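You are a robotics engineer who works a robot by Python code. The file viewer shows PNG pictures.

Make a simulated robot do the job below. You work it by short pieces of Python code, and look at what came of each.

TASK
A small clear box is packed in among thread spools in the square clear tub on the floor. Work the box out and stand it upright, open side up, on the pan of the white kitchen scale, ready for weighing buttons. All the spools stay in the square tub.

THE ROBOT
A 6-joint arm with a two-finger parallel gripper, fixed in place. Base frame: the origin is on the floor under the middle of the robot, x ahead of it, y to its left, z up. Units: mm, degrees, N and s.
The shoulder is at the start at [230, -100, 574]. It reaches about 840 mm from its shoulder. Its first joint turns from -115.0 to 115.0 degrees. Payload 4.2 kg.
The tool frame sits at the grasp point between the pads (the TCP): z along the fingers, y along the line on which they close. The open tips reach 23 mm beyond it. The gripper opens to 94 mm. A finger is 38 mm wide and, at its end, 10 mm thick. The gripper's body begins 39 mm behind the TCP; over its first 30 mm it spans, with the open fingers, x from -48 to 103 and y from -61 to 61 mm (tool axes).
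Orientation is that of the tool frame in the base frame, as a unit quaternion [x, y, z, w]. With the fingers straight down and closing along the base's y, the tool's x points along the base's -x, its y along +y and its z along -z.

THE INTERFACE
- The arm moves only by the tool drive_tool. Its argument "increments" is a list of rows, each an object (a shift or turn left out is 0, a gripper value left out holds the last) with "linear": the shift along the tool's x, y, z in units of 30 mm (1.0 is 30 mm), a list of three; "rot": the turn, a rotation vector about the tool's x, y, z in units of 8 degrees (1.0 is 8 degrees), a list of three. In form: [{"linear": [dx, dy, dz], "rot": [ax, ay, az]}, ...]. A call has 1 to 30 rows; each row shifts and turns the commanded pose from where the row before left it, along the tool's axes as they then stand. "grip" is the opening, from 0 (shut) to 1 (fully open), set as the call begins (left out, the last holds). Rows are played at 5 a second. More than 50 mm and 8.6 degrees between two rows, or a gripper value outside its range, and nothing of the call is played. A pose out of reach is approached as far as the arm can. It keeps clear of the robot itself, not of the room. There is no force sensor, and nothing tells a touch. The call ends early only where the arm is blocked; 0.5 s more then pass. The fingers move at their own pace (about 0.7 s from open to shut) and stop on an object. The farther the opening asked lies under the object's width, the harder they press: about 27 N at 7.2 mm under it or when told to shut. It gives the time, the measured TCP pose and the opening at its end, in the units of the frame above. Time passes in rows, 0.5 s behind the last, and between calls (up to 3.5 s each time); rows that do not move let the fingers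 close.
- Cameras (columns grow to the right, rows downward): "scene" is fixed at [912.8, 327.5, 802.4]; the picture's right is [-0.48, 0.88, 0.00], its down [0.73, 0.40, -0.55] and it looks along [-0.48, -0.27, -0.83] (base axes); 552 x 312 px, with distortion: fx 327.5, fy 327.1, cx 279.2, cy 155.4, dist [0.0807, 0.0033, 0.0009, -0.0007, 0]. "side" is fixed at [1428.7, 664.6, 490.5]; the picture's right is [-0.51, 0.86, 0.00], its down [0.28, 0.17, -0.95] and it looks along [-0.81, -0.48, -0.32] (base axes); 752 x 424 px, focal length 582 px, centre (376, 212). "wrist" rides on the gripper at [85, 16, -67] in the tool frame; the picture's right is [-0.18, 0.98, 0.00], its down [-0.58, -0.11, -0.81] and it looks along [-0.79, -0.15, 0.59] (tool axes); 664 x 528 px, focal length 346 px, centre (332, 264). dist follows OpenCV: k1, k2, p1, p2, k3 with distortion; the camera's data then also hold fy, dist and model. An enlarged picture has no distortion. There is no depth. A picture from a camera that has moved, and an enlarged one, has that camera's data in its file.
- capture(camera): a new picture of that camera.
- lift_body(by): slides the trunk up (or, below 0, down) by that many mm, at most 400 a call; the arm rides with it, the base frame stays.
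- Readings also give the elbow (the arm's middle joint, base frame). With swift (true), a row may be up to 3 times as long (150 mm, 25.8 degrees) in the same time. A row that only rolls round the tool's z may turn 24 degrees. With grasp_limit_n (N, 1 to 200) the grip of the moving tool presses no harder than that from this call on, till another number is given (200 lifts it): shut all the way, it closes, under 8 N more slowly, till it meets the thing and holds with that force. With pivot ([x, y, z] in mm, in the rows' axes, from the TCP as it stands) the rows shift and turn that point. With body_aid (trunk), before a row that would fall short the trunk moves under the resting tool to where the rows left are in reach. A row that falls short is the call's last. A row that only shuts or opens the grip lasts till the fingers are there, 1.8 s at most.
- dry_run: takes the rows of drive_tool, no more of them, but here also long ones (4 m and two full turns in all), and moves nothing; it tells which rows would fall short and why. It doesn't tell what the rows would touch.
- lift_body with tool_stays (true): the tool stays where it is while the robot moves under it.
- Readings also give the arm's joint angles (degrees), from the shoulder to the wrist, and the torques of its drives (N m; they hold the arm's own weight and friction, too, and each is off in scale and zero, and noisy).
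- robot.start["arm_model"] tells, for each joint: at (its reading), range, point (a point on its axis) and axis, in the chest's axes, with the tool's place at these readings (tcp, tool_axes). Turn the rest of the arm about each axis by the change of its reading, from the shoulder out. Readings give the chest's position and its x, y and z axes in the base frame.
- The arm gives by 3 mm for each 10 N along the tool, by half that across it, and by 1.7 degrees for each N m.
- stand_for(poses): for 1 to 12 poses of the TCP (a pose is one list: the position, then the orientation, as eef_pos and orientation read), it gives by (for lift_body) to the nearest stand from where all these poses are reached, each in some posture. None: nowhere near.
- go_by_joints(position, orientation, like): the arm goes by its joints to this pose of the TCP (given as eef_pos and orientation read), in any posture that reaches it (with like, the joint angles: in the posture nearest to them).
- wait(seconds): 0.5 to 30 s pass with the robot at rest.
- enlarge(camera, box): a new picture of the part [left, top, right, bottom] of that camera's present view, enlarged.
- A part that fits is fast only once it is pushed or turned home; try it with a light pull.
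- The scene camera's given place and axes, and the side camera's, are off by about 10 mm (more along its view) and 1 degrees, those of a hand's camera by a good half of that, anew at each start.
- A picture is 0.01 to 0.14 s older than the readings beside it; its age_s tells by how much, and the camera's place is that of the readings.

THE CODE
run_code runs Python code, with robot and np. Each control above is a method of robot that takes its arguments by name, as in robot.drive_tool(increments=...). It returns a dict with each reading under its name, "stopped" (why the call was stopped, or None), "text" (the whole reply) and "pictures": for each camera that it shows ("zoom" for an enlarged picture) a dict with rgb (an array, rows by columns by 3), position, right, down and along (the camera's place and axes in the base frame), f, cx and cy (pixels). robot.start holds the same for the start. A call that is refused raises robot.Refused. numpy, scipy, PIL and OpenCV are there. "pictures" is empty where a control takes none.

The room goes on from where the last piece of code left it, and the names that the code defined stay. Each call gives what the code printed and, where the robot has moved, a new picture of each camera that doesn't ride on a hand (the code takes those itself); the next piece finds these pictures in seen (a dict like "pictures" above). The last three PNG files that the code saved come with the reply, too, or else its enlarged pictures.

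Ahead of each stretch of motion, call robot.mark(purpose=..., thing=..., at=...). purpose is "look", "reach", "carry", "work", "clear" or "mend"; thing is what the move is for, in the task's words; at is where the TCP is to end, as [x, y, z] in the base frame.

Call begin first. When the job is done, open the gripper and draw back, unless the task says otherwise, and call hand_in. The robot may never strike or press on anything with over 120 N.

Request:
begin()

```text
The code runs in /workdir/runs/start0.
t: 0.0
eef_pos: [274.8, 194.2, 271.1]
orientation: [0.0, 1.0, 0.0, 0.001]
gripper_width: 93.9
joint angles: [-81.1, 52.3, 0.0, 134.7, 0.0, -7.0, 81.0]
joint torques: [-0.32, -16.36, -0.09, -0.22, -0.02, 0.04, 0.06]
elbow: [276.1, 195.2, 756.7]
trunk travel left (down, up): [-169.0, 821.0]
chest position: [228.6, 0.1, 574.5]
chest axes: [[1.0, 0.0, 0.001], [0.0, 1.0, 0.0001], [-0.001, -0.0001, 1.0]]
at 0 s; pictures: scene, side
```

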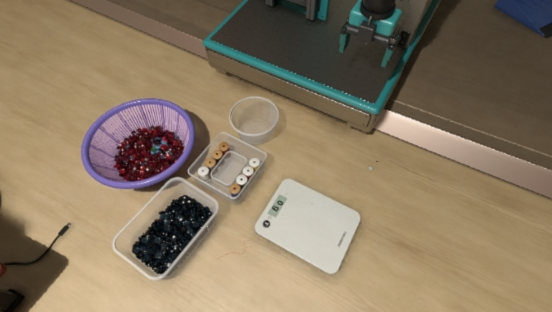

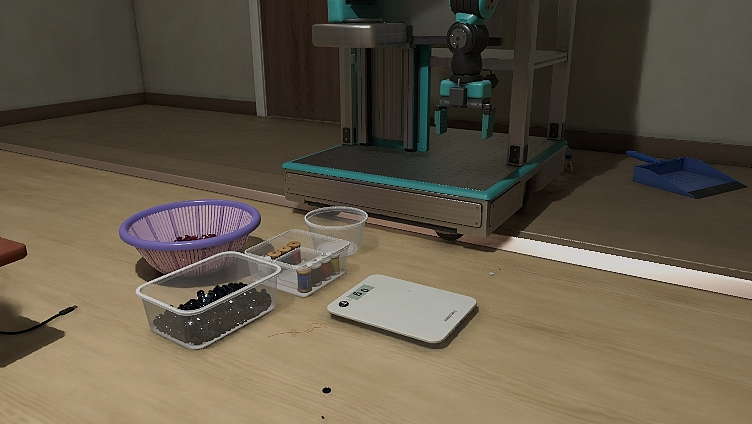

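```python
print(robot.start.keys())
print(robot.start['arm_model'])
from PIL import Image
a=robot.enlarge(camera='scene',box=[180,120,280,210])
b=robot.enlarge(camera='side',box=[235,215,365,305])
c=robot.enlarge(camera='scene',box=[240,165,375,285])
for n,r in zip('abc',(a,b,c)):
    p=r['pictures']['zoom']; print({k:v for k,v in p.items() if k!='rgb'},p['rgb'].shape)
    Image.fromarray(p['rgb']).save(n+'.png')
for k,p in robot.start['pictures'].items(): print(k,{k:v for k,v in p.items() if k!='rgb'})
```

```text
dict_keys(['stopped', 'text', 't', 'eef_pos', 'orientation', 'gripper_width', 'joint angles', 'joint torques', 'elbow', 'trunk travel left (down, up)', 'chest position', 'chest axes', 'pictures', 'arm_model'])
{'at': [-81.06, 52.33, 0.0, 134.69, 0.0, -7.04, 81.05], 'range': [[-112.0, 112.0], [-18.0, 155.0], [0.0, 0.0], [2.0, 147.0], [-84.0, 84.0], [-115.0, 115.0], [-172.0, 172.0]], 'point': [[0.5, -99.9, -100.4], [0.6, -99.9, -0.4], [13.5, -17.9, 63.7], [47.3, 195.7, 184.3], [48.2, 203.1, -52.5], [46.7, 193.9, -128.0], [46.6, 194.0, -198.0]], 'axis': [[-0.001, -0.0001, -1.0], [-0.9879, 0.1554, 0.001], [0.0, 0.0, 0.0], [-0.9879, 0.1554, 0.001], [-0.1541, -0.9804, 0.1226], [-0.9879, 0.1554, 0.0011], [-0.001, 0.0001, -1.0]], 'slides': [False, False, False, False, False, False, False], 'tcp': [46.5, 194.0, -305.0], 'tool_axes': [[-1.0, -0.0003, 0.001], [-0.0003, 1.0, 0.0001], [-0.001, 0.0001, -1.0]]}
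{'position': array([912.8, 327.5, 802.4]), 'right': array([-0.4835,  0.8753,  0.    ]), 'down': array([ 0.73  ,  0.4033, -0.5517]), 'along': array([-0.4829, -0.2668, -0.834 ]), 'f': 1144.9, 'cx': 446.5, 'cy': 123.9, 'age_s': 0.105} (315, 552, 3)
{'position': array([1428.7,  664.6,  490.5]), 'right': array([-0.5111,  0.8595,  0.    ]), 'down': array([ 0.2777,  0.1651, -0.9464]), 'along': array([-0.8134, -0.4837, -0.3231]), 'f': 2744.1, 'cx': 734.0, 'cy': -14.1, 'age_s': 0.119} (424, 752, 3)
{'position': array([912.8, 327.5, 802.4]), 'right': array([-0.4835,  0.8753,  0.    ]), 'down': array([ 0.73  ,  0.4033, -0.5517]), 'along': array([-0.4829, -0.2668, -0.834 ]), 'f': 870.0, 'cx': 201.5, 'cy': -25.5, 'age_s': 0.105} (315, 552, 3)
scene {'position': array([912.8, 327.5, 802.4]), 'right': array([-0.4835,  0.8753,  0.    ]), 'down': array([ 0.73  ,  0.4033, -0.5517]), 'along': array([-0.4829, -0.2668, -0.834 ]), 'f': 327.5, 'cx': 279.2, 'cy': 155.4, 'fy': 327.1, 'dist': array([ 0.0807,  0.0033,  0.0009, -0.0007,  0.    ]), 'model': 'radial', 'age_s': 0.105}
wrist {'position': array([191.3, 209.1, 337.6]), 'right': array([0.1837, 0.983 , 0.0017]), 'down': array([ 0.5802, -0.1098,  0.807 ]), 'along': array([ 0.7934, -0.1473, -0.5905]), 'f': 346.3, 'cx': 332.0, 'cy': 264.0, 'age_s': 0.123}
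side {'position': array([1428.7,  664.6,  490.5]), 'right': array([-0.5111,  0.8595,  0.    ]), 'down': array([ 0.2777,  0.1651, -0.9464]), 'along': array([-0.8134, -0.4837, -0.3231]), 'f': 582.5, 'cx': 376.0, 'cy': 212.0, 'age_s': 0.119}
at 0 s; pictures: a.png, b.png, c.png
```

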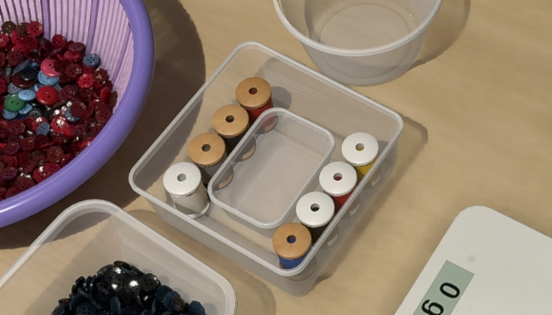

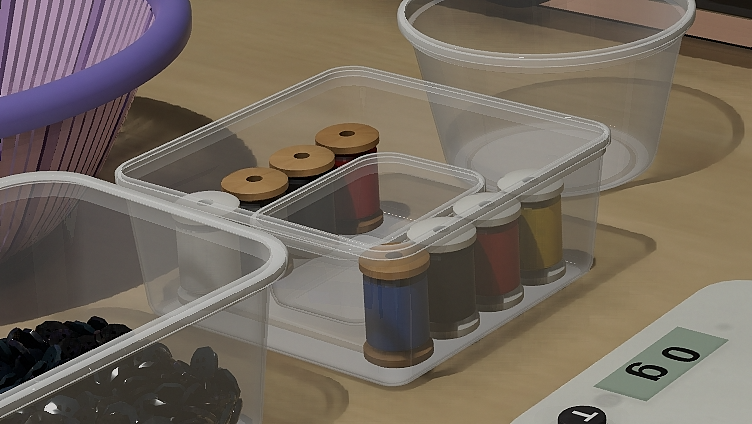

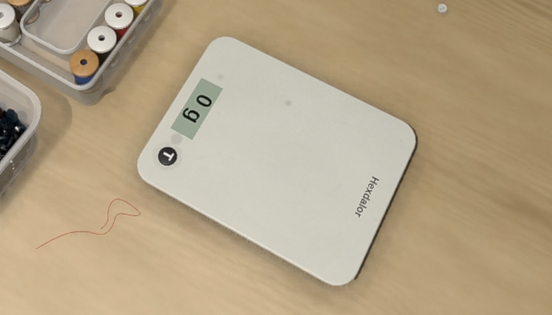

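```python
A=a['pictures']['zoom'];B=b['pictures']['zoom'];C=c['pictures']['zoom']
def ray(p,u,v):
    d=p['along']+p['right']*(u-p['cx'])/p['f']+p['down']*(v-p['cy'])/p.get('fy',p['f'])
    return np.array(p['position'],float),d/np.linalg.norm(d)
def onz(p,u,v,z):
    o,d=ray(p,u,v);return o+d*(z-o[2])/d[2]
def tri(*obs):
    M=np.zeros((3,3));bb=np.zeros(3);rs=[ray(*o) for o in obs]
    for o,d in rs:
        P=np.eye(3)-np.outer(d,d);M+=P;bb+=P@o
    x=np.linalg.solve(M,bb)
    return x.round(1),[round(float(np.linalg.norm(np.cross(x-o,d))),1) for o,d in rs]
def proj(p,X):
    d=np.array(X,float)-p['position'];z=d@p['along']
    return np.array([p['cx']+p['f']*(d@p['right'])/z,p['cy']+p.get('fy',p['f'])*(d@p['down'])/z]).T
for n,ua,ub in [('red wood',(253,91),(346,133)),('w2',(230,120),(301,155)),('w3',(206,148),(254,178)),('white',(182,177),(207,200)),('blue',(291,240),(394,252)),('wh',(315,208),(440,228)),('whr',(337,177),(486,203)),('why',(359,147),(531,179)),
  ('tub far',(248,43),(349,69)),('tub left',(130,178),(118,175)),('tub right',(402,122),(609,130)),('tub near',(295,277),(405,253))]:
    print(n,tri((A,*ua),(B,*ub)))
a2=robot.enlarge(camera='scene',box=[200,140,262,196])['pictures']['zoom']
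b2=robot.enlarge(camera='side',box=[255,232,345,300])['pictures']['zoom']
Image.fromarray(a2['rgb']).resize((1104,630),Image.LANCZOS).save('a.png')
Image.fromarray(b2['rgb']).resize((1504,848),Image.LANCZOS).save('b.png')
w=robot.capture(camera='wrist')['pictures']['wrist']
Image.fromarray(w['rgb']).save('c.png')
print(a2['f'],b2['f'],a2['rgb'].shape,b2['rgb'].shape)
```

```text
red wood (array([510.6, -84.2,  18.7]), [4.0, 4.0])
w2 (array([544.3, -83.5,  19.9]), [3.6, 3.6])
w3 (array([575.9, -84.5,  19.9]), [3.3, 3.3])
white (array([607.8, -84.2,  21.2]), [2.9, 2.9])
blue (array([614.9,  23.1,  24.5]), [3.7, 3.7])
wh (array([582. ,  22.8,  22.7]), [4.3, 4.3])
whr (array([549.4,  22.8,  22. ]), [4.1, 4.1])
why (array([516.6,  23.3,  21.4]), [4.0, 4.0])
tub far (array([ 480.2, -106.3,   36.1]), [3.3, 3.3])
tub left (array([ 633.8, -110.5,   36.6]), [2.3, 2.3])
tub right (array([489.9,  47.9,  40.5]), [4.7, 4.7])
tub near (array([644.9,  50.5,  42.2]), [2.1, 2.1])
1839.0 3631.8 (315, 552, 3) (424, 752, 3)
at 0 s; pictures: a.png, b.png, c.png
```

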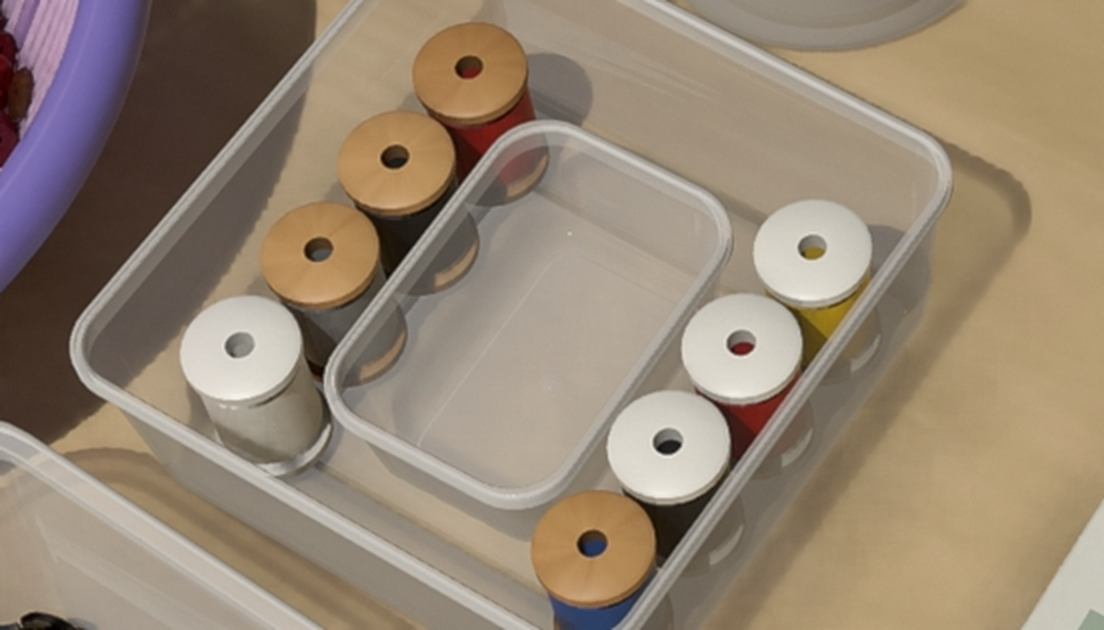

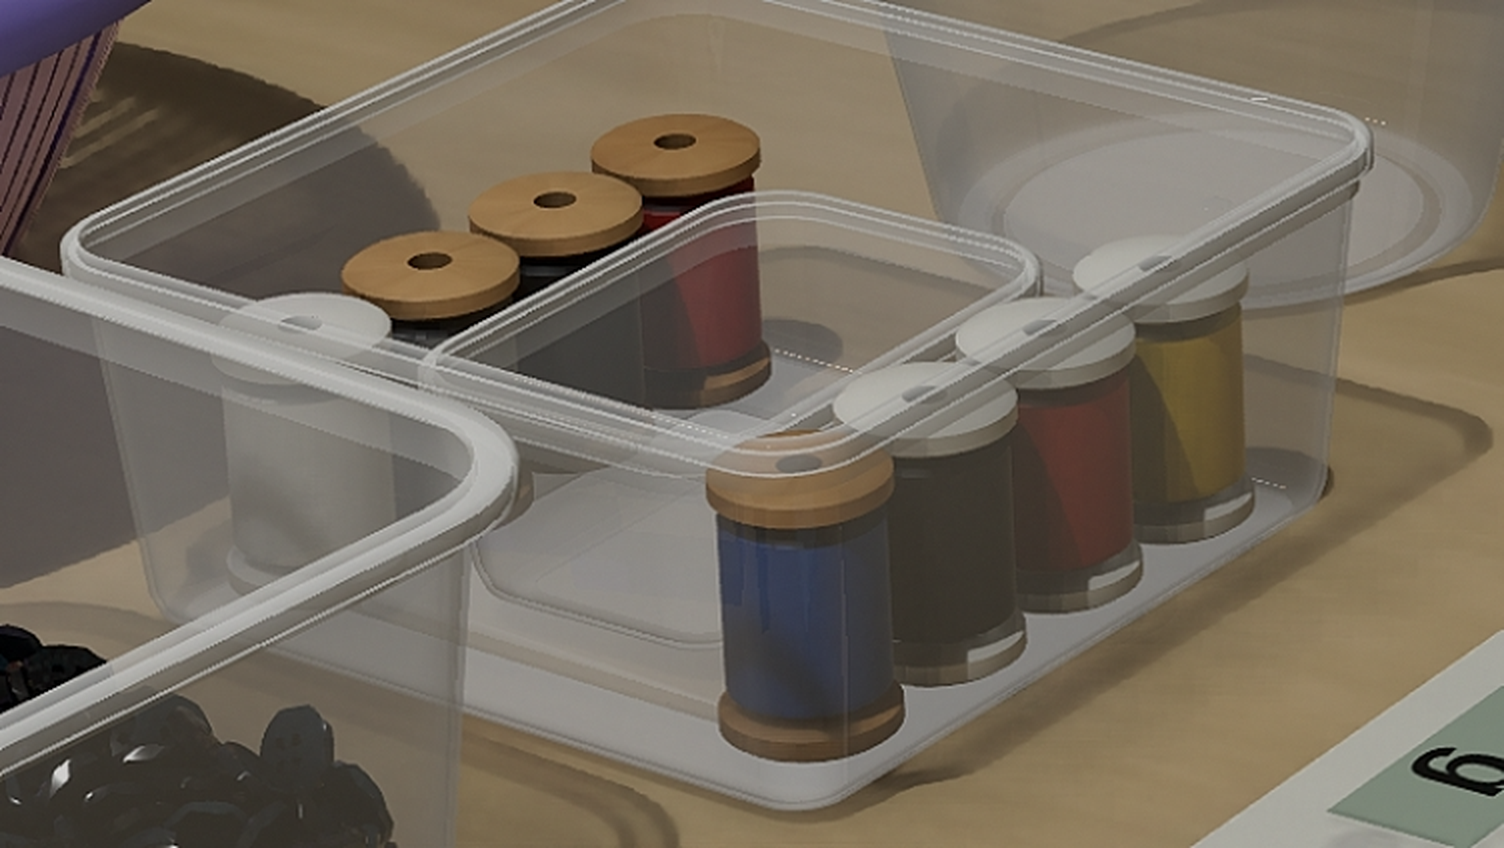

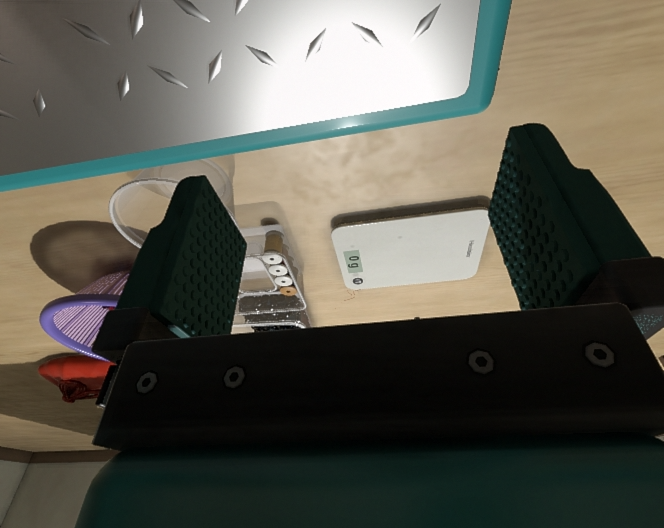

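```python
def zoom(cam,box,name=None,k=2):
    p=robot.enlarge(camera=cam,box=box)['pictures']['zoom']
    im=Image.fromarray(p['rgb']);im=im.resize((im.width*k,im.height*k),Image.LANCZOS)
    q=dict(p);q['rgb']=np.array(im);q['f']=p['f']*k;q['cx']=(p['cx']+.5)*k-.5;q['cy']=(p['cy']+.5)*k-.5;q['cam']=cam
    if name: im.save(name)
    return q
W0=zoom('wrist',[225,150,505,340],'a.png')
S1=zoom('side',[310,255,510,360],'b.png')
C1=zoom('scene',[235,155,395,285],'c.png')
```

```text
at 0 s; pictures: a.png, b.png, c.png
```

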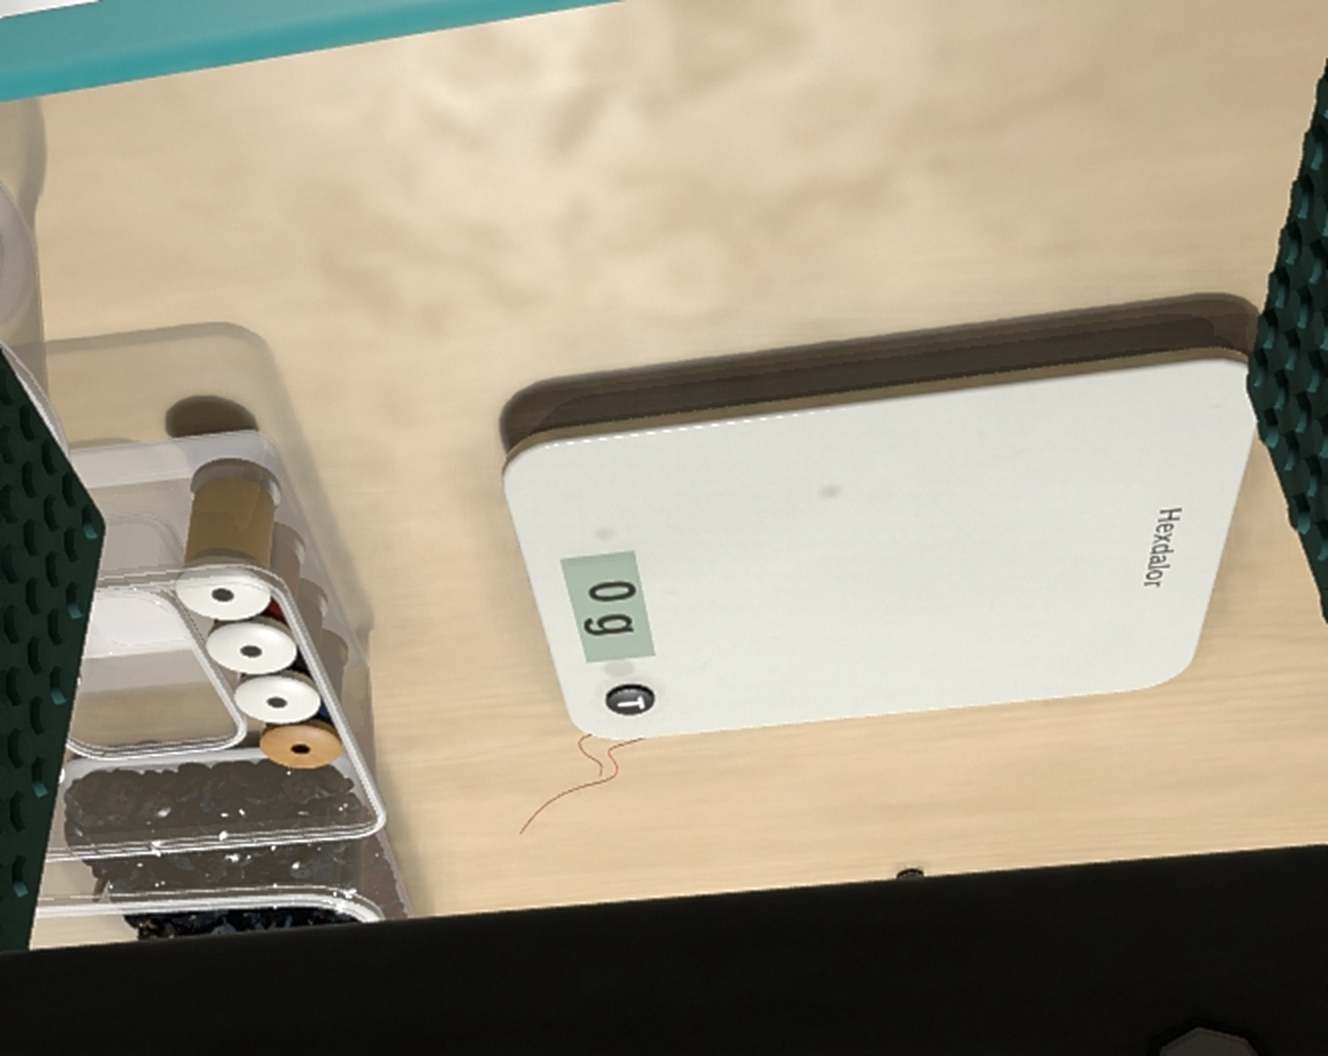

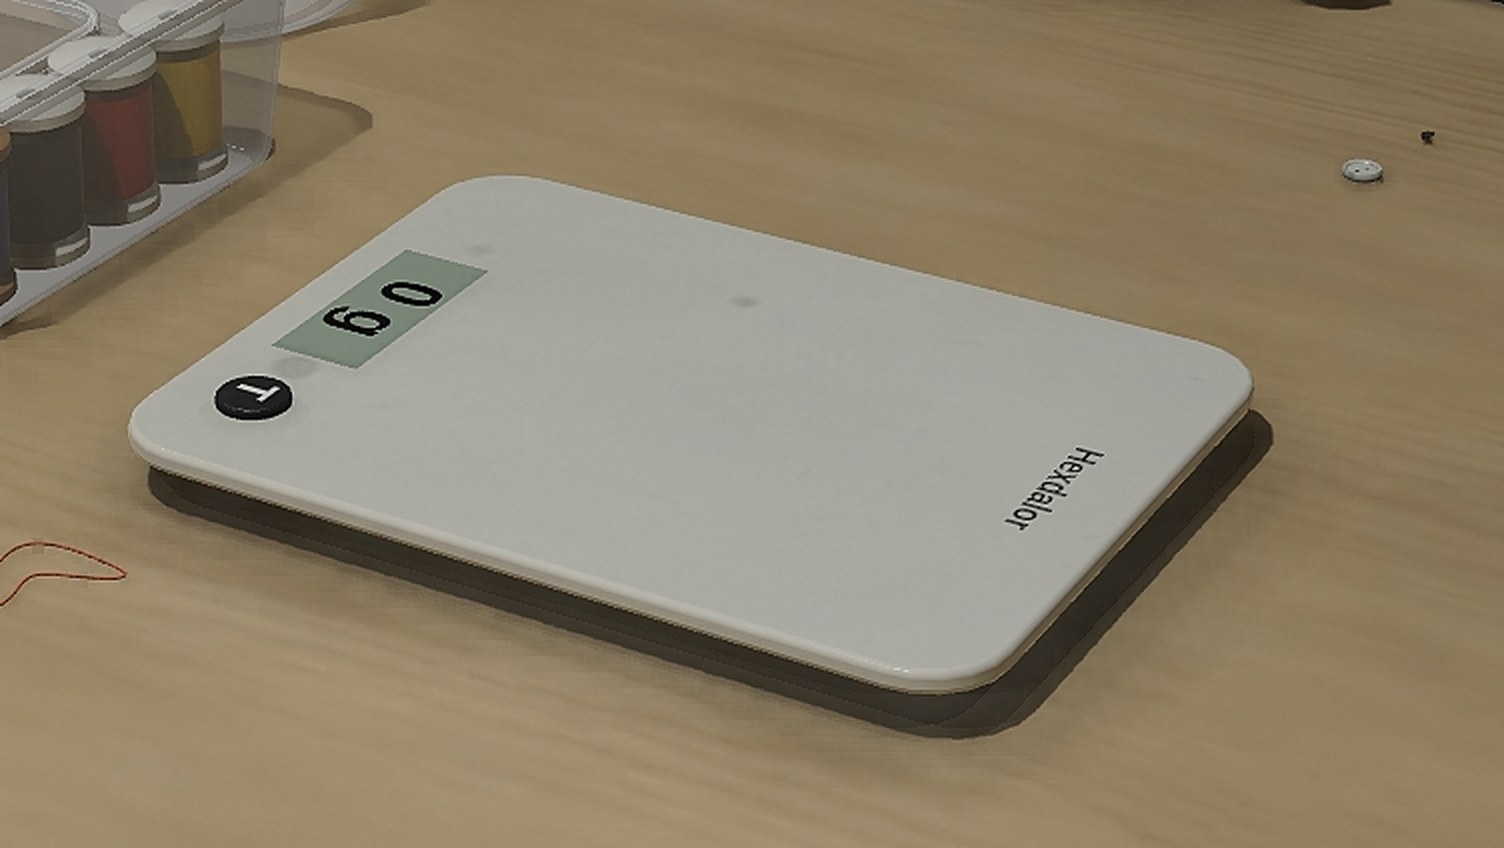

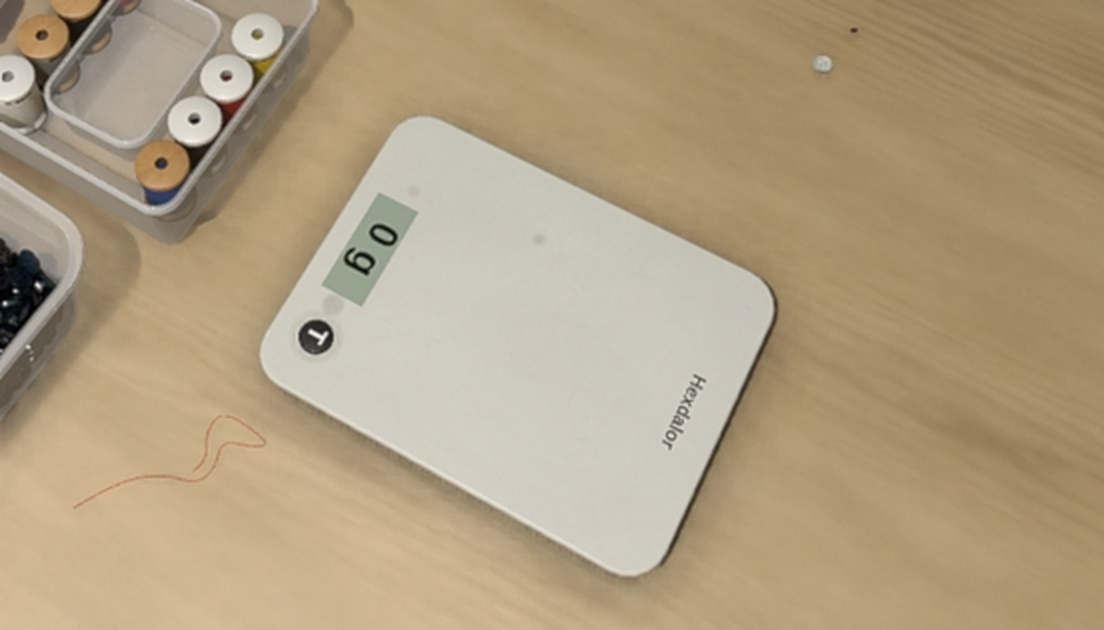

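```python
S2=zoom('side',[415,70,515,150],'a.png')
C2=zoom('scene',[325,0,420,75],'b.png')
S3=zoom('side',[110,185,390,360],'c.png')
```

```text
at 0 s; pictures: a.png, b.png, c.png
```

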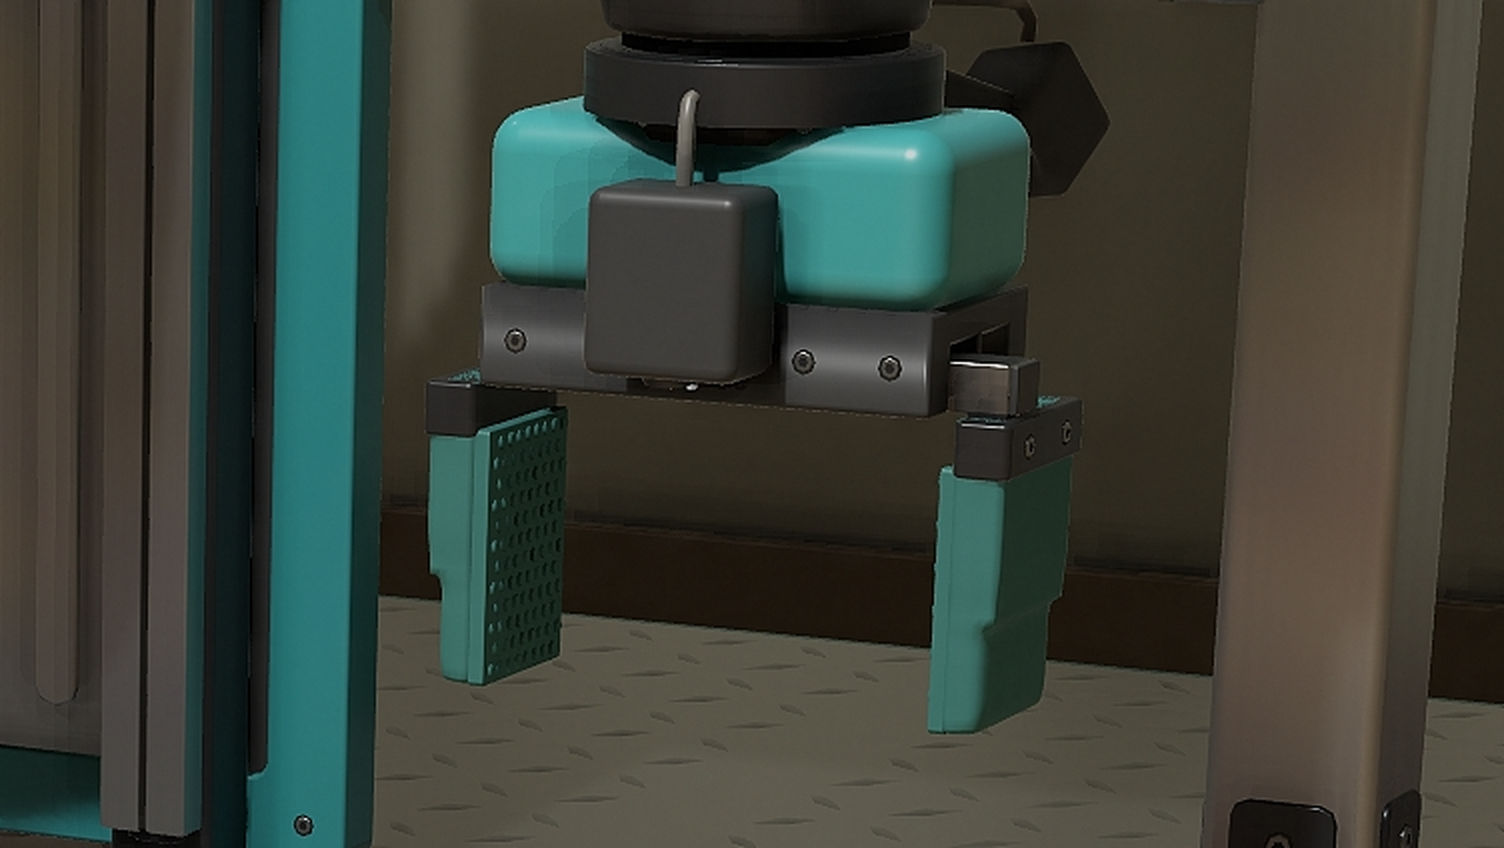

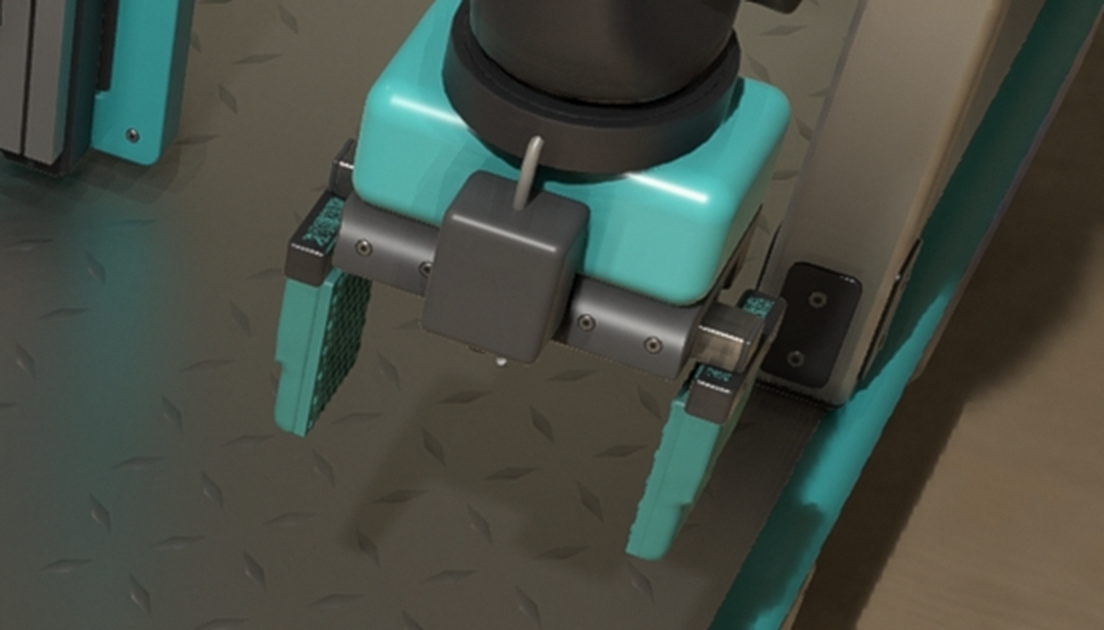

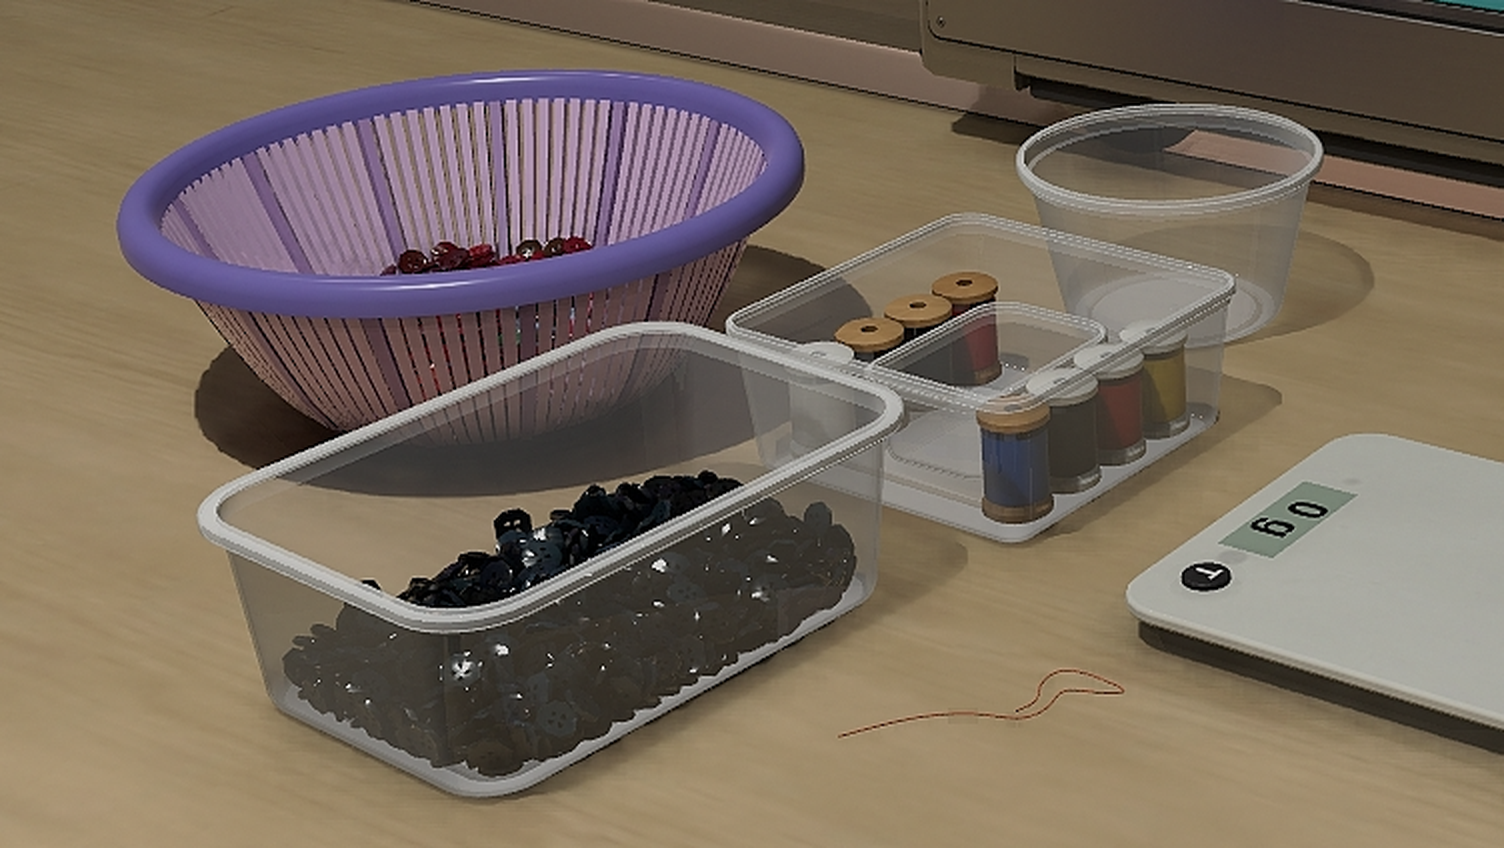

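```python
W1=zoom('wrist',[150,160,280,265],'a.png',k=1)
W2=zoom('wrist',[455,110,595,225],'b.png',k=1)
for p in (W1,W2): print({k:v for k,v in p.items() if k!='rgb'})
for sx in (19,-19):
    for sy,p in ((-47,W1),(47,W2)):
        print(sx,sy,proj(p,[274.8-sx,194.2+sy,248.1]))
```

```text
{'position': array([191.3, 209.1, 337.6]), 'right': array([0.1837, 0.983 , 0.0017]), 'down': array([ 0.5802, -0.1098,  0.807 ]), 'along': array([ 0.7934, -0.1473, -0.5905]), 'f': 1741.2, 'cx': 920.3, 'cy': 523.0, 'age_s': 0.123, 'cam': 'wrist'}
{'position': array([191.3, 209.1, 337.6]), 'right': array([0.1837, 0.983 , 0.0017]), 'down': array([ 0.5802, -0.1098,  0.807 ]), 'along': array([ 0.7934, -0.1473, -0.5905]), 'f': 1589.8, 'cx': -554.1, 'cy': 707.1, 'age_s': 0.123, 'cam': 'wrist'}
19 -47 [163.88655536  91.98598171]
19 47 [138.37820389  93.43668637]
-19 -47 [407.86455585 450.58467897]
-19 47 [ 62.82555969 507.1472627 ]
at 0 s; pictures: a.png, b.png
```

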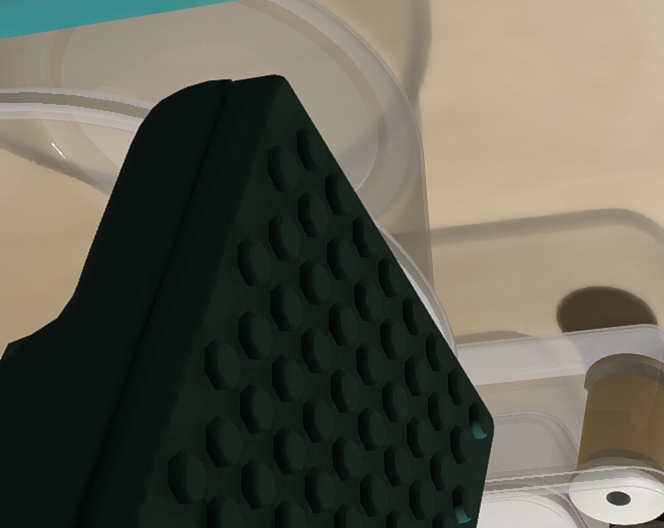

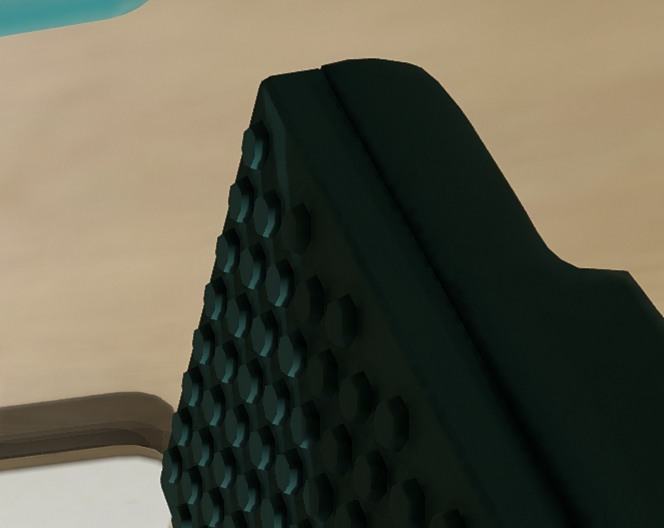

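```python
from scipy.spatial.transform import Rotation as Ro
from scipy.optimize import least_squares
def up(p,cam,k=2):
    q=dict(p);q['f']=p['f']*k;q['cx']=(p['cx']+.5)*k-.5;q['cy']=(p['cy']+.5)*k-.5;q['cam']=cam
    q['rgb']=np.array(Image.fromarray(p['rgb']).resize((p['rgb'].shape[1]*k,p['rgb'].shape[0]*k),Image.LANCZOS));return q
A2=up(a2,'scene');B2=up(b2,'side');A['cam']='scene';B['cam']='side';C['cam']='scene'
def axes(p): return np.array([p['right'],p['down'],p['along']],float).T
def corr(p,c):
    R=axes(p);U,_,Vt=np.linalg.svd(R);R=U@Vt
    q=dict(p);q['position']=np.array(p['position'])+R@c[:3];R2=R@Ro.from_rotvec(np.radians(c[3:])).as_matrix()
    q['right'],q['down'],q['along']=R2.T;return q
CI={'scene':0,'side':1,'wrist':2}
obs={
's1':[(A2,469,67),(B2,675,141)],'s2':[(A2,395,156),(B2,555,200)],'s3':[(A2,318,249),(B2,430,261)],'s4':[(A2,240,345),(B2,301,323)],
's5':[(A2,812,246),(B2,1160,262),(W0,222,595)],'s6':[(A2,741,342),(B2,1046,327),(W0,251,651)],'s7':[(A2,668,441),(B2,925,394),(W0,276,702)],'s8':[(A2,593,543),(B2,798,462),(W0,300,749)],
'd1':[(C1,379,193),(S1,406,250),(W0,560,559)],'d2':[(C1,418,211),(S1,488,271),(W0,636,551)],'d3':[(C1,361,306),(S1,357,368),(W0,655,656)],'d4':[(C1,322,286),(S1,272,345),(W0,586,662)],
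'spot':[(C1,538.5,239),(S1,744,301.5),(W0,829,491)],'spot2':[(C1,413,190.5),(S1,481,250),(W0,604,534)],
'H':[(C1,706,377),(S1,1104,452),(W0,1182,509)],
'thr':[(C1,74,508),(S3,838,737),(W0,520,834)],'thr2':[(C1,266,441),(S1,126,574)],
'btn':[(C1,822.5,63.5),(S1,1362,168)],'blk':[(C1,854,30),(S1,1427,136)],
'scr1':[(C2,363,247),(S2,515,341)],'scr2':[(C2,586,323),(S2,803,362)],'scr3':[(C2,653,345),(S2,889,368)],'scr4':[(C2,132,135),(S2,303,825)],
}
known=[([274.8+19,194.2-47.5,248.1],[(S2,483,685),(C2,304,437),(W1,494,425)]),([274.8-19,194.2-47.5,248.1],[(S2,560,656),(W1,283,73)]),
([274.8+19,194.2+47.5,248.1],[(S2,928,733),(C2,626,552),(W2,161,482)]),([274.8-19,194.2+47.5,248.1],[(W2,262,78)])]
zfix={'thr':(0.4,.5),'thr2':(0.4,.5),'btn':(2.5,1),'blk':(1.5,1)}
groups=[['s1','s2','s3','s4','s5','s6','s7','s8'],['d1','d2','d3','d4','spot','spot2','H']]
def BA():
    names=list(obs)
    x0=np.r_[np.zeros(18),np.concatenate([tri(*obs[n])[0] for n in names])]
    def res(x,verbose=False):
        c=x[:18].reshape(3,6);P=dict(zip(names,x[18:].reshape(-1,3)));r=[];cache={}
        def cp(p):
            if id(p) not in cache: cache[id(p)]=corr(p,c[CI[p['cam']]])
            return cache[id(p)]
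        def e(p,u,v,X,s):
            q=cp(p);d=(X-q['position'])@q['along'];return (proj(q,X)-[u,v])/q['f']*d/s
        for n in names:
            es=[e(p,u,v,P[n],.4) for p,u,v in obs[n]]
            r+=es
            if verbose: print(n,P[n].round(1),[(np.linalg.norm(k)*.4).round(1) for k in es])
        for X,os in known:
            es=[e(p,u,v,np.array(X),.7) for p,u,v in os];r+=es
            if verbose: print(X,[(k*.7).round(1) for k in es])
        for n,(z,s) in zfix.items(): r.append([(P[n][2]-z)/s])
        for g in groups:
            z=np.array([P[n][2] for n in g]);r.append((z-z.mean())/.4)
        r+=[c[0]/[7,7,12,.7,.7,.7],c[1]/[7,7,12,.7,.7,.7],c[2]/[4,4,6,.5,.5,.5]]
        return np.concatenate(r)
    s=least_squares(res,x0,loss='soft_l1');res(s.x,True)
    c=s.x[:18].reshape(3,6);print(c.round(2));return c,dict(zip(names,s.x[18:].reshape(-1,3)))
cc,PT=BA()
def K(p): return corr(p,cc[CI[p['cam']]])
```

```text
s1 [556.7 -55.6  47.6] [np.float64(0.1), np.float64(0.1)]
s2 [586.5 -56.7  47.5] [np.float64(0.1), np.float64(0.1)]
s3 [616.6 -57.7  47.5] [np.float64(0.1), np.float64(0.1)]
s4 [646.6 -58.4  47.6] [np.float64(0.1), np.float64(0.1)]
s5 [559.8  44.1  47.7] [np.float64(0.1), np.float64(0.1), np.float64(0.1)]
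s6 [589.8  43.3  47.6] [np.float64(0.1), np.float64(0.1), np.float64(0.1)]
s7 [619.8  42.2  47.5] [np.float64(0.1), np.float64(0.1), np.float64(0.1)]
s8 [649.8  41.3  47.6] [np.float64(0.2), np.float64(0.2), np.float64(0.0)]
d1 [598.4 140.4  18.5] [np.float64(0.2), np.float64(0.2), np.float64(0.1)]
d2 [598.2 163.9  18.7] [np.float64(0.5), np.float64(0.1), np.float64(0.7)]
d3 [657.8 163.6  18.7] [np.float64(0.4), np.float64(0.2), np.float64(0.1)]
d4 [657.8 140.   18.5] [np.float64(0.5), np.float64(0.2), np.float64(0.4)]
spot [581.  225.5  18.2] [np.float64(0.3), np.float64(0.1), np.float64(0.4)]
spot2 [588.5 155.8  18.4] [np.float64(0.3), np.float64(0.3), np.float64(0.0)]
H [607.9 330.7  18.6] [np.float64(0.2), np.float64(0.2), np.float64(0.2)]
thr [8.097e+02 8.820e+01 4.000e-01] [np.float64(0.1), np.float64(0.2), np.float64(0.1)]
thr2 [7.363e+02 1.529e+02 3.000e-01] [np.float64(0.1), np.float64(0.1)]
btn [401.7 316.5   2.8] [np.float64(0.0), np.float64(0.1)]
blk [372.  324.2   2.1] [np.float64(0.1), np.float64(0.2)]
scr1 [300.3 154.3 319. ] [np.float64(0.0), np.float64(0.0)]
scr2 [301.1 215.5 319. ] [np.float64(0.0), np.float64(0.0)]
scr3 [301.2 233.2 319.1] [np.float64(0.1), np.float64(0.1)]
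scr4 [ 81.    1.7 163.2] [np.float64(0.1), np.float64(0.1)]
[293.8, 146.7, 248.1] [array([0.1, 0.2]), array([0.2, 0.4]), array([0.4, 0.2])]
[255.8, 146.7, 248.1] [array([ 0.2, -0.2]), array([-0.3, -0.2])]
[293.8, 241.7, 248.1] [array([-0.3, -0.4]), array([-0.2, -0.1]), array([-0.2,  0.4])]
[255.8, 241.7, 248.1] [array([-0. , -0.4])]
[[-1.230e+00  3.530e+00  1.091e+01 -1.590e+00 -6.800e-01  1.300e-01]
 [ 1.000e-02 -8.300e-01 -2.410e+00  2.200e-01 -1.500e-01  3.800e-01]
 [-6.680e+00  6.700e-01 -1.080e+00 -5.000e-01 -3.600e-01 -1.400e-01]]
at 0 s; pictures: none, as the robot has not moved
```

```python
import cv2
np.set_printoptions(suppress=True,precision=2)
def rr_dist(P,cx,cy,th,L,Wd,r):
    c,s=np.cos(np.radians(th)),np.sin(np.radians(th));d=P[:,:2]-[cx,cy]
    q=np.abs(np.c_[d@[c,s],d@[-s,c]])-[L/2-r,Wd/2-r]
    return np.linalg.norm(np.maximum(q,0),axis=1)+np.minimum(q.max(1),0)-r
def rect(p,z,x0,x1,y0,y1,s=5):
    xs=np.arange(x0,x1,1/s);ys=np.arange(y0,y1,1/s)
    X,Y=np.meshgrid(xs,ys,indexing='ij');P=np.c_[X.ravel(),Y.ravel(),np.full(X.size,z)]
    uv=proj(K(p),P).reshape(*X.shape,2).astype(np.float32)
    im=cv2.remap(p['rgb'],uv[...,0],uv[...,1],cv2.INTER_CUBIC).copy()
    for x in range(int(np.ceil(x0/10))*10,int(x1),10):
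        cv2.line(im,(0,int((x-x0)*s)),(12,int((x-x0)*s)),(255,255,0),1);cv2.putText(im,str(x),(14,int((x-x0)*s)+4),0,.4,(255,255,0),1)
    for y in range(int(np.ceil(y0/10))*10,int(y1),10):
        cv2.line(im,(int((y-y0)*s),0),(int((y-y0)*s),12),(255,255,0),1);cv2.putText(im,str(y),(int((y-y0)*s)-10,24),0,.4,(255,255,0),1)
    return im
def fitrim(pts,x0):
    def res(x):
        P=np.array([onz(K(p),u,v,x[6]) for p,u,v in pts]);return rr_dist(P,*x[:6])
    s=least_squares(res,x0);print(s.x,s.fun);return s.x
boxp=[(A2,u,v) for u,v in [(545,126),(600,146),(660,176),(712,203),(726,232),(700,285),(650,360),(600,432),(565,480),(520,499),(470,486),(400,451),(350,424),(332,392),(350,350),(400,281),(450,213),(500,148)]]+\
 [(B2,u,v) for u,v in [(760,194),(850,208),(950,232),(1030,262),(1000,306),(650,235),(550,284),(450,336),(427,362)]]
bx=fitrim(boxp,[605,-7,-2,95,65,12,40])
At=up(A,'scene');Bt=up(B,'side')
tubp=[(A2,u,v) for u,v in [(720,24),(820,76),(915,127),(945,170),(915,235),(800,395),(700,532),(300,497),(200,444),(100,389),(78,350),(110,290),(200,176),(300,52)]]+\
 [(B2,u,v) for u,v in [(900,12),(1100,57),(1300,104),(1362,135),(1200,240),(1000,358),(780,458),(600,412),(200,302),(72,250),(200,166),(400,74)]]
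tb=fitrim(tubp,[600,-7,-2,160,160,12,62])
Image.fromarray(np.hstack([rect(A2,bx[6],510,700,-100,90,4),rect(B2,bx[6],510,700,-100,90,4)])).save('a.png')
Image.fromarray(np.hstack([rect(At,tb[6],500,700,-100,90,4),rect(Bt,tb[6],500,700,-100,90,4)])).save('b.png')
C3=zoom('scene',[70,85,300,290],'c.png')
```

```text
[604.83  -5.83  -0.17  90.68  64.34  14.38  44.71] [ 0.83  0.39  0.23  0.35 -0.13 -0.92 -0.24 -0.    0.05 -0.35 -0.03  0.34
  0.26 -0.37 -1.46 -0.95 -0.58 -0.44  0.67 -0.72 -0.85 -0.63  1.76  0.28
  1.21  1.33 -0.05]
[602.35  -8.13  -1.39 152.69 153.19  16.18  64.56] [ 0.54  0.03 -0.82 -0.5   0.13  0.01 -0.38 -0.99 -0.33 -0.07 -0.86 -1.6
 -0.43  0.46  0.14  0.56  0.24 -0.6  -1.07  0.36  3.12  0.21 -0.   -0.99
  1.38  1.47]
at 0 s; pictures: a.png, b.png, c.png
```

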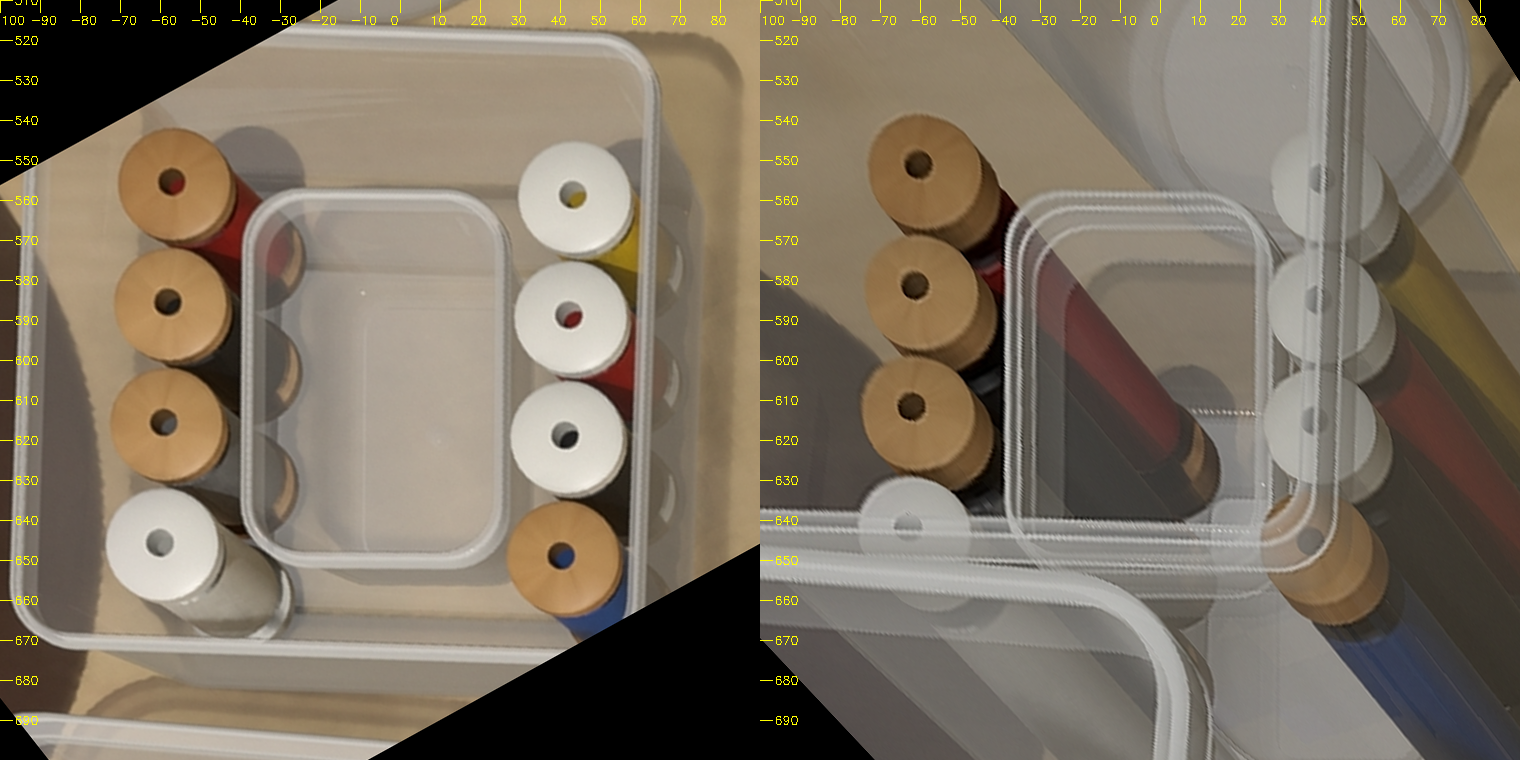

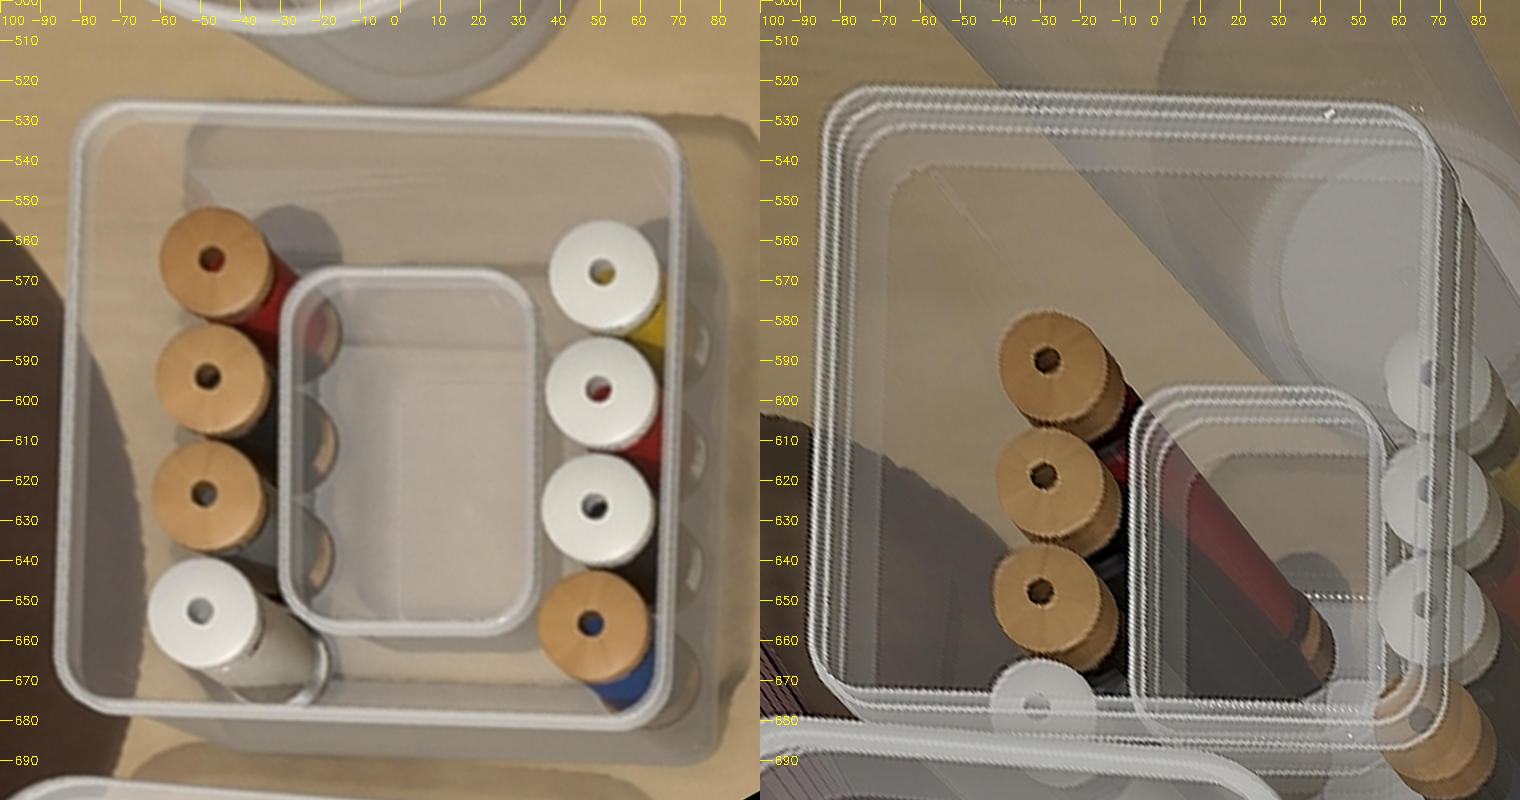

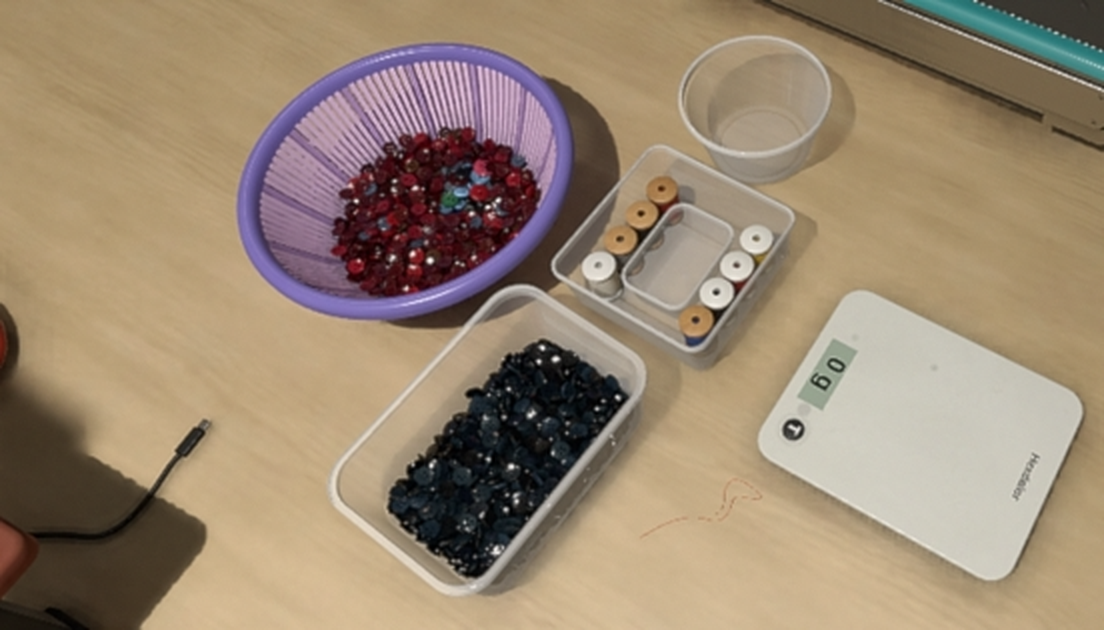

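```python
for z in (1.5,3): print([onz(K(B2),u,v,z).round(1) for u,v in [(472,560),(485,590),(520,607),(600,628),(680,646),(715,646)]])
print([onz(K(W0),u,v,2).round(1) for u,v in [(110,513),(140,514),(165,527),(180,555)]])
def fitc(pts,x0):
    def res(x):
        P=np.array([onz(K(p),u,v,x[3]) for p,u,v in pts]);return np.linalg.norm(P[:,:2]-x[:2],axis=1)-x[2]
    s=least_squares(res,x0);print(s.x,s.fun)
fitc([(C3,755,36),(C3,830,95),(C3,755,153),(C3,680,98),(S3,1170,104),(S3,1322,155),(S3,1170,208),(S3,1018,162)],[450,0,58,75])
fitc([(C3,440,44),(C3,574,155),(C3,385,318),(C3,238,210),(S3,560,69),(S3,804,165),(S3,350,312),(S3,118,225)],[600,-250,130,100])
print('scale',[onz(K(C1),u,v,18.5).round(1) for u,v in [(600,198),(430,487),(330,225),(722,430)]])
B4=zoom('side',[272,255,320,290],'a.png')
W4=zoom('wrist',[235,240,300,320],'b.png')
Image.fromarray(rect(C1,18.5,520,730,100,380,4)).save('c.png')
```

```text
[array([625.1, -45.5,   1.5]), array([632.8, -36.5,   1.5]), array([634.9, -27.7,   1.5]), array([634.6, -11.9,   1.5]), array([633.4,   3. ,   1.5]), array([630.7,   7.7,   1.5])]
[array([627.6, -43.4,   3. ]), array([635.2, -34.3,   3. ]), array([637.3, -25.5,   3. ]), array([637. ,  -9.8,   3. ]), array([635.9,   5. ,   3. ]), array([633.2,   9.7,   3. ])]
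[array([569. ,  -1.9,   2. ]), array([571.2,   7.4,   2. ]), array([579.1,  13. ,   2. ]), array([594.1,  12.7,   2. ])]
[444.45 -25.36  68.63  77.55] [-1.5  -1.13 -1.54 -1.25  2.88 -0.36  3.16 -0.26]
[ 668.28 -223.43  139.92  101.45] [-2.23 -3.38 -2.68 -3.96  8.13 -3.08 10.5  -3.3 ]
scale [array([544.9, 243.8,  18.5]), array([721.2, 236.9,  18.5]), array([626.9, 127.1,  18.5]), array([628.3, 347.8,  18.5])]
at 0 s; pictures: a.png, b.png, c.png
```

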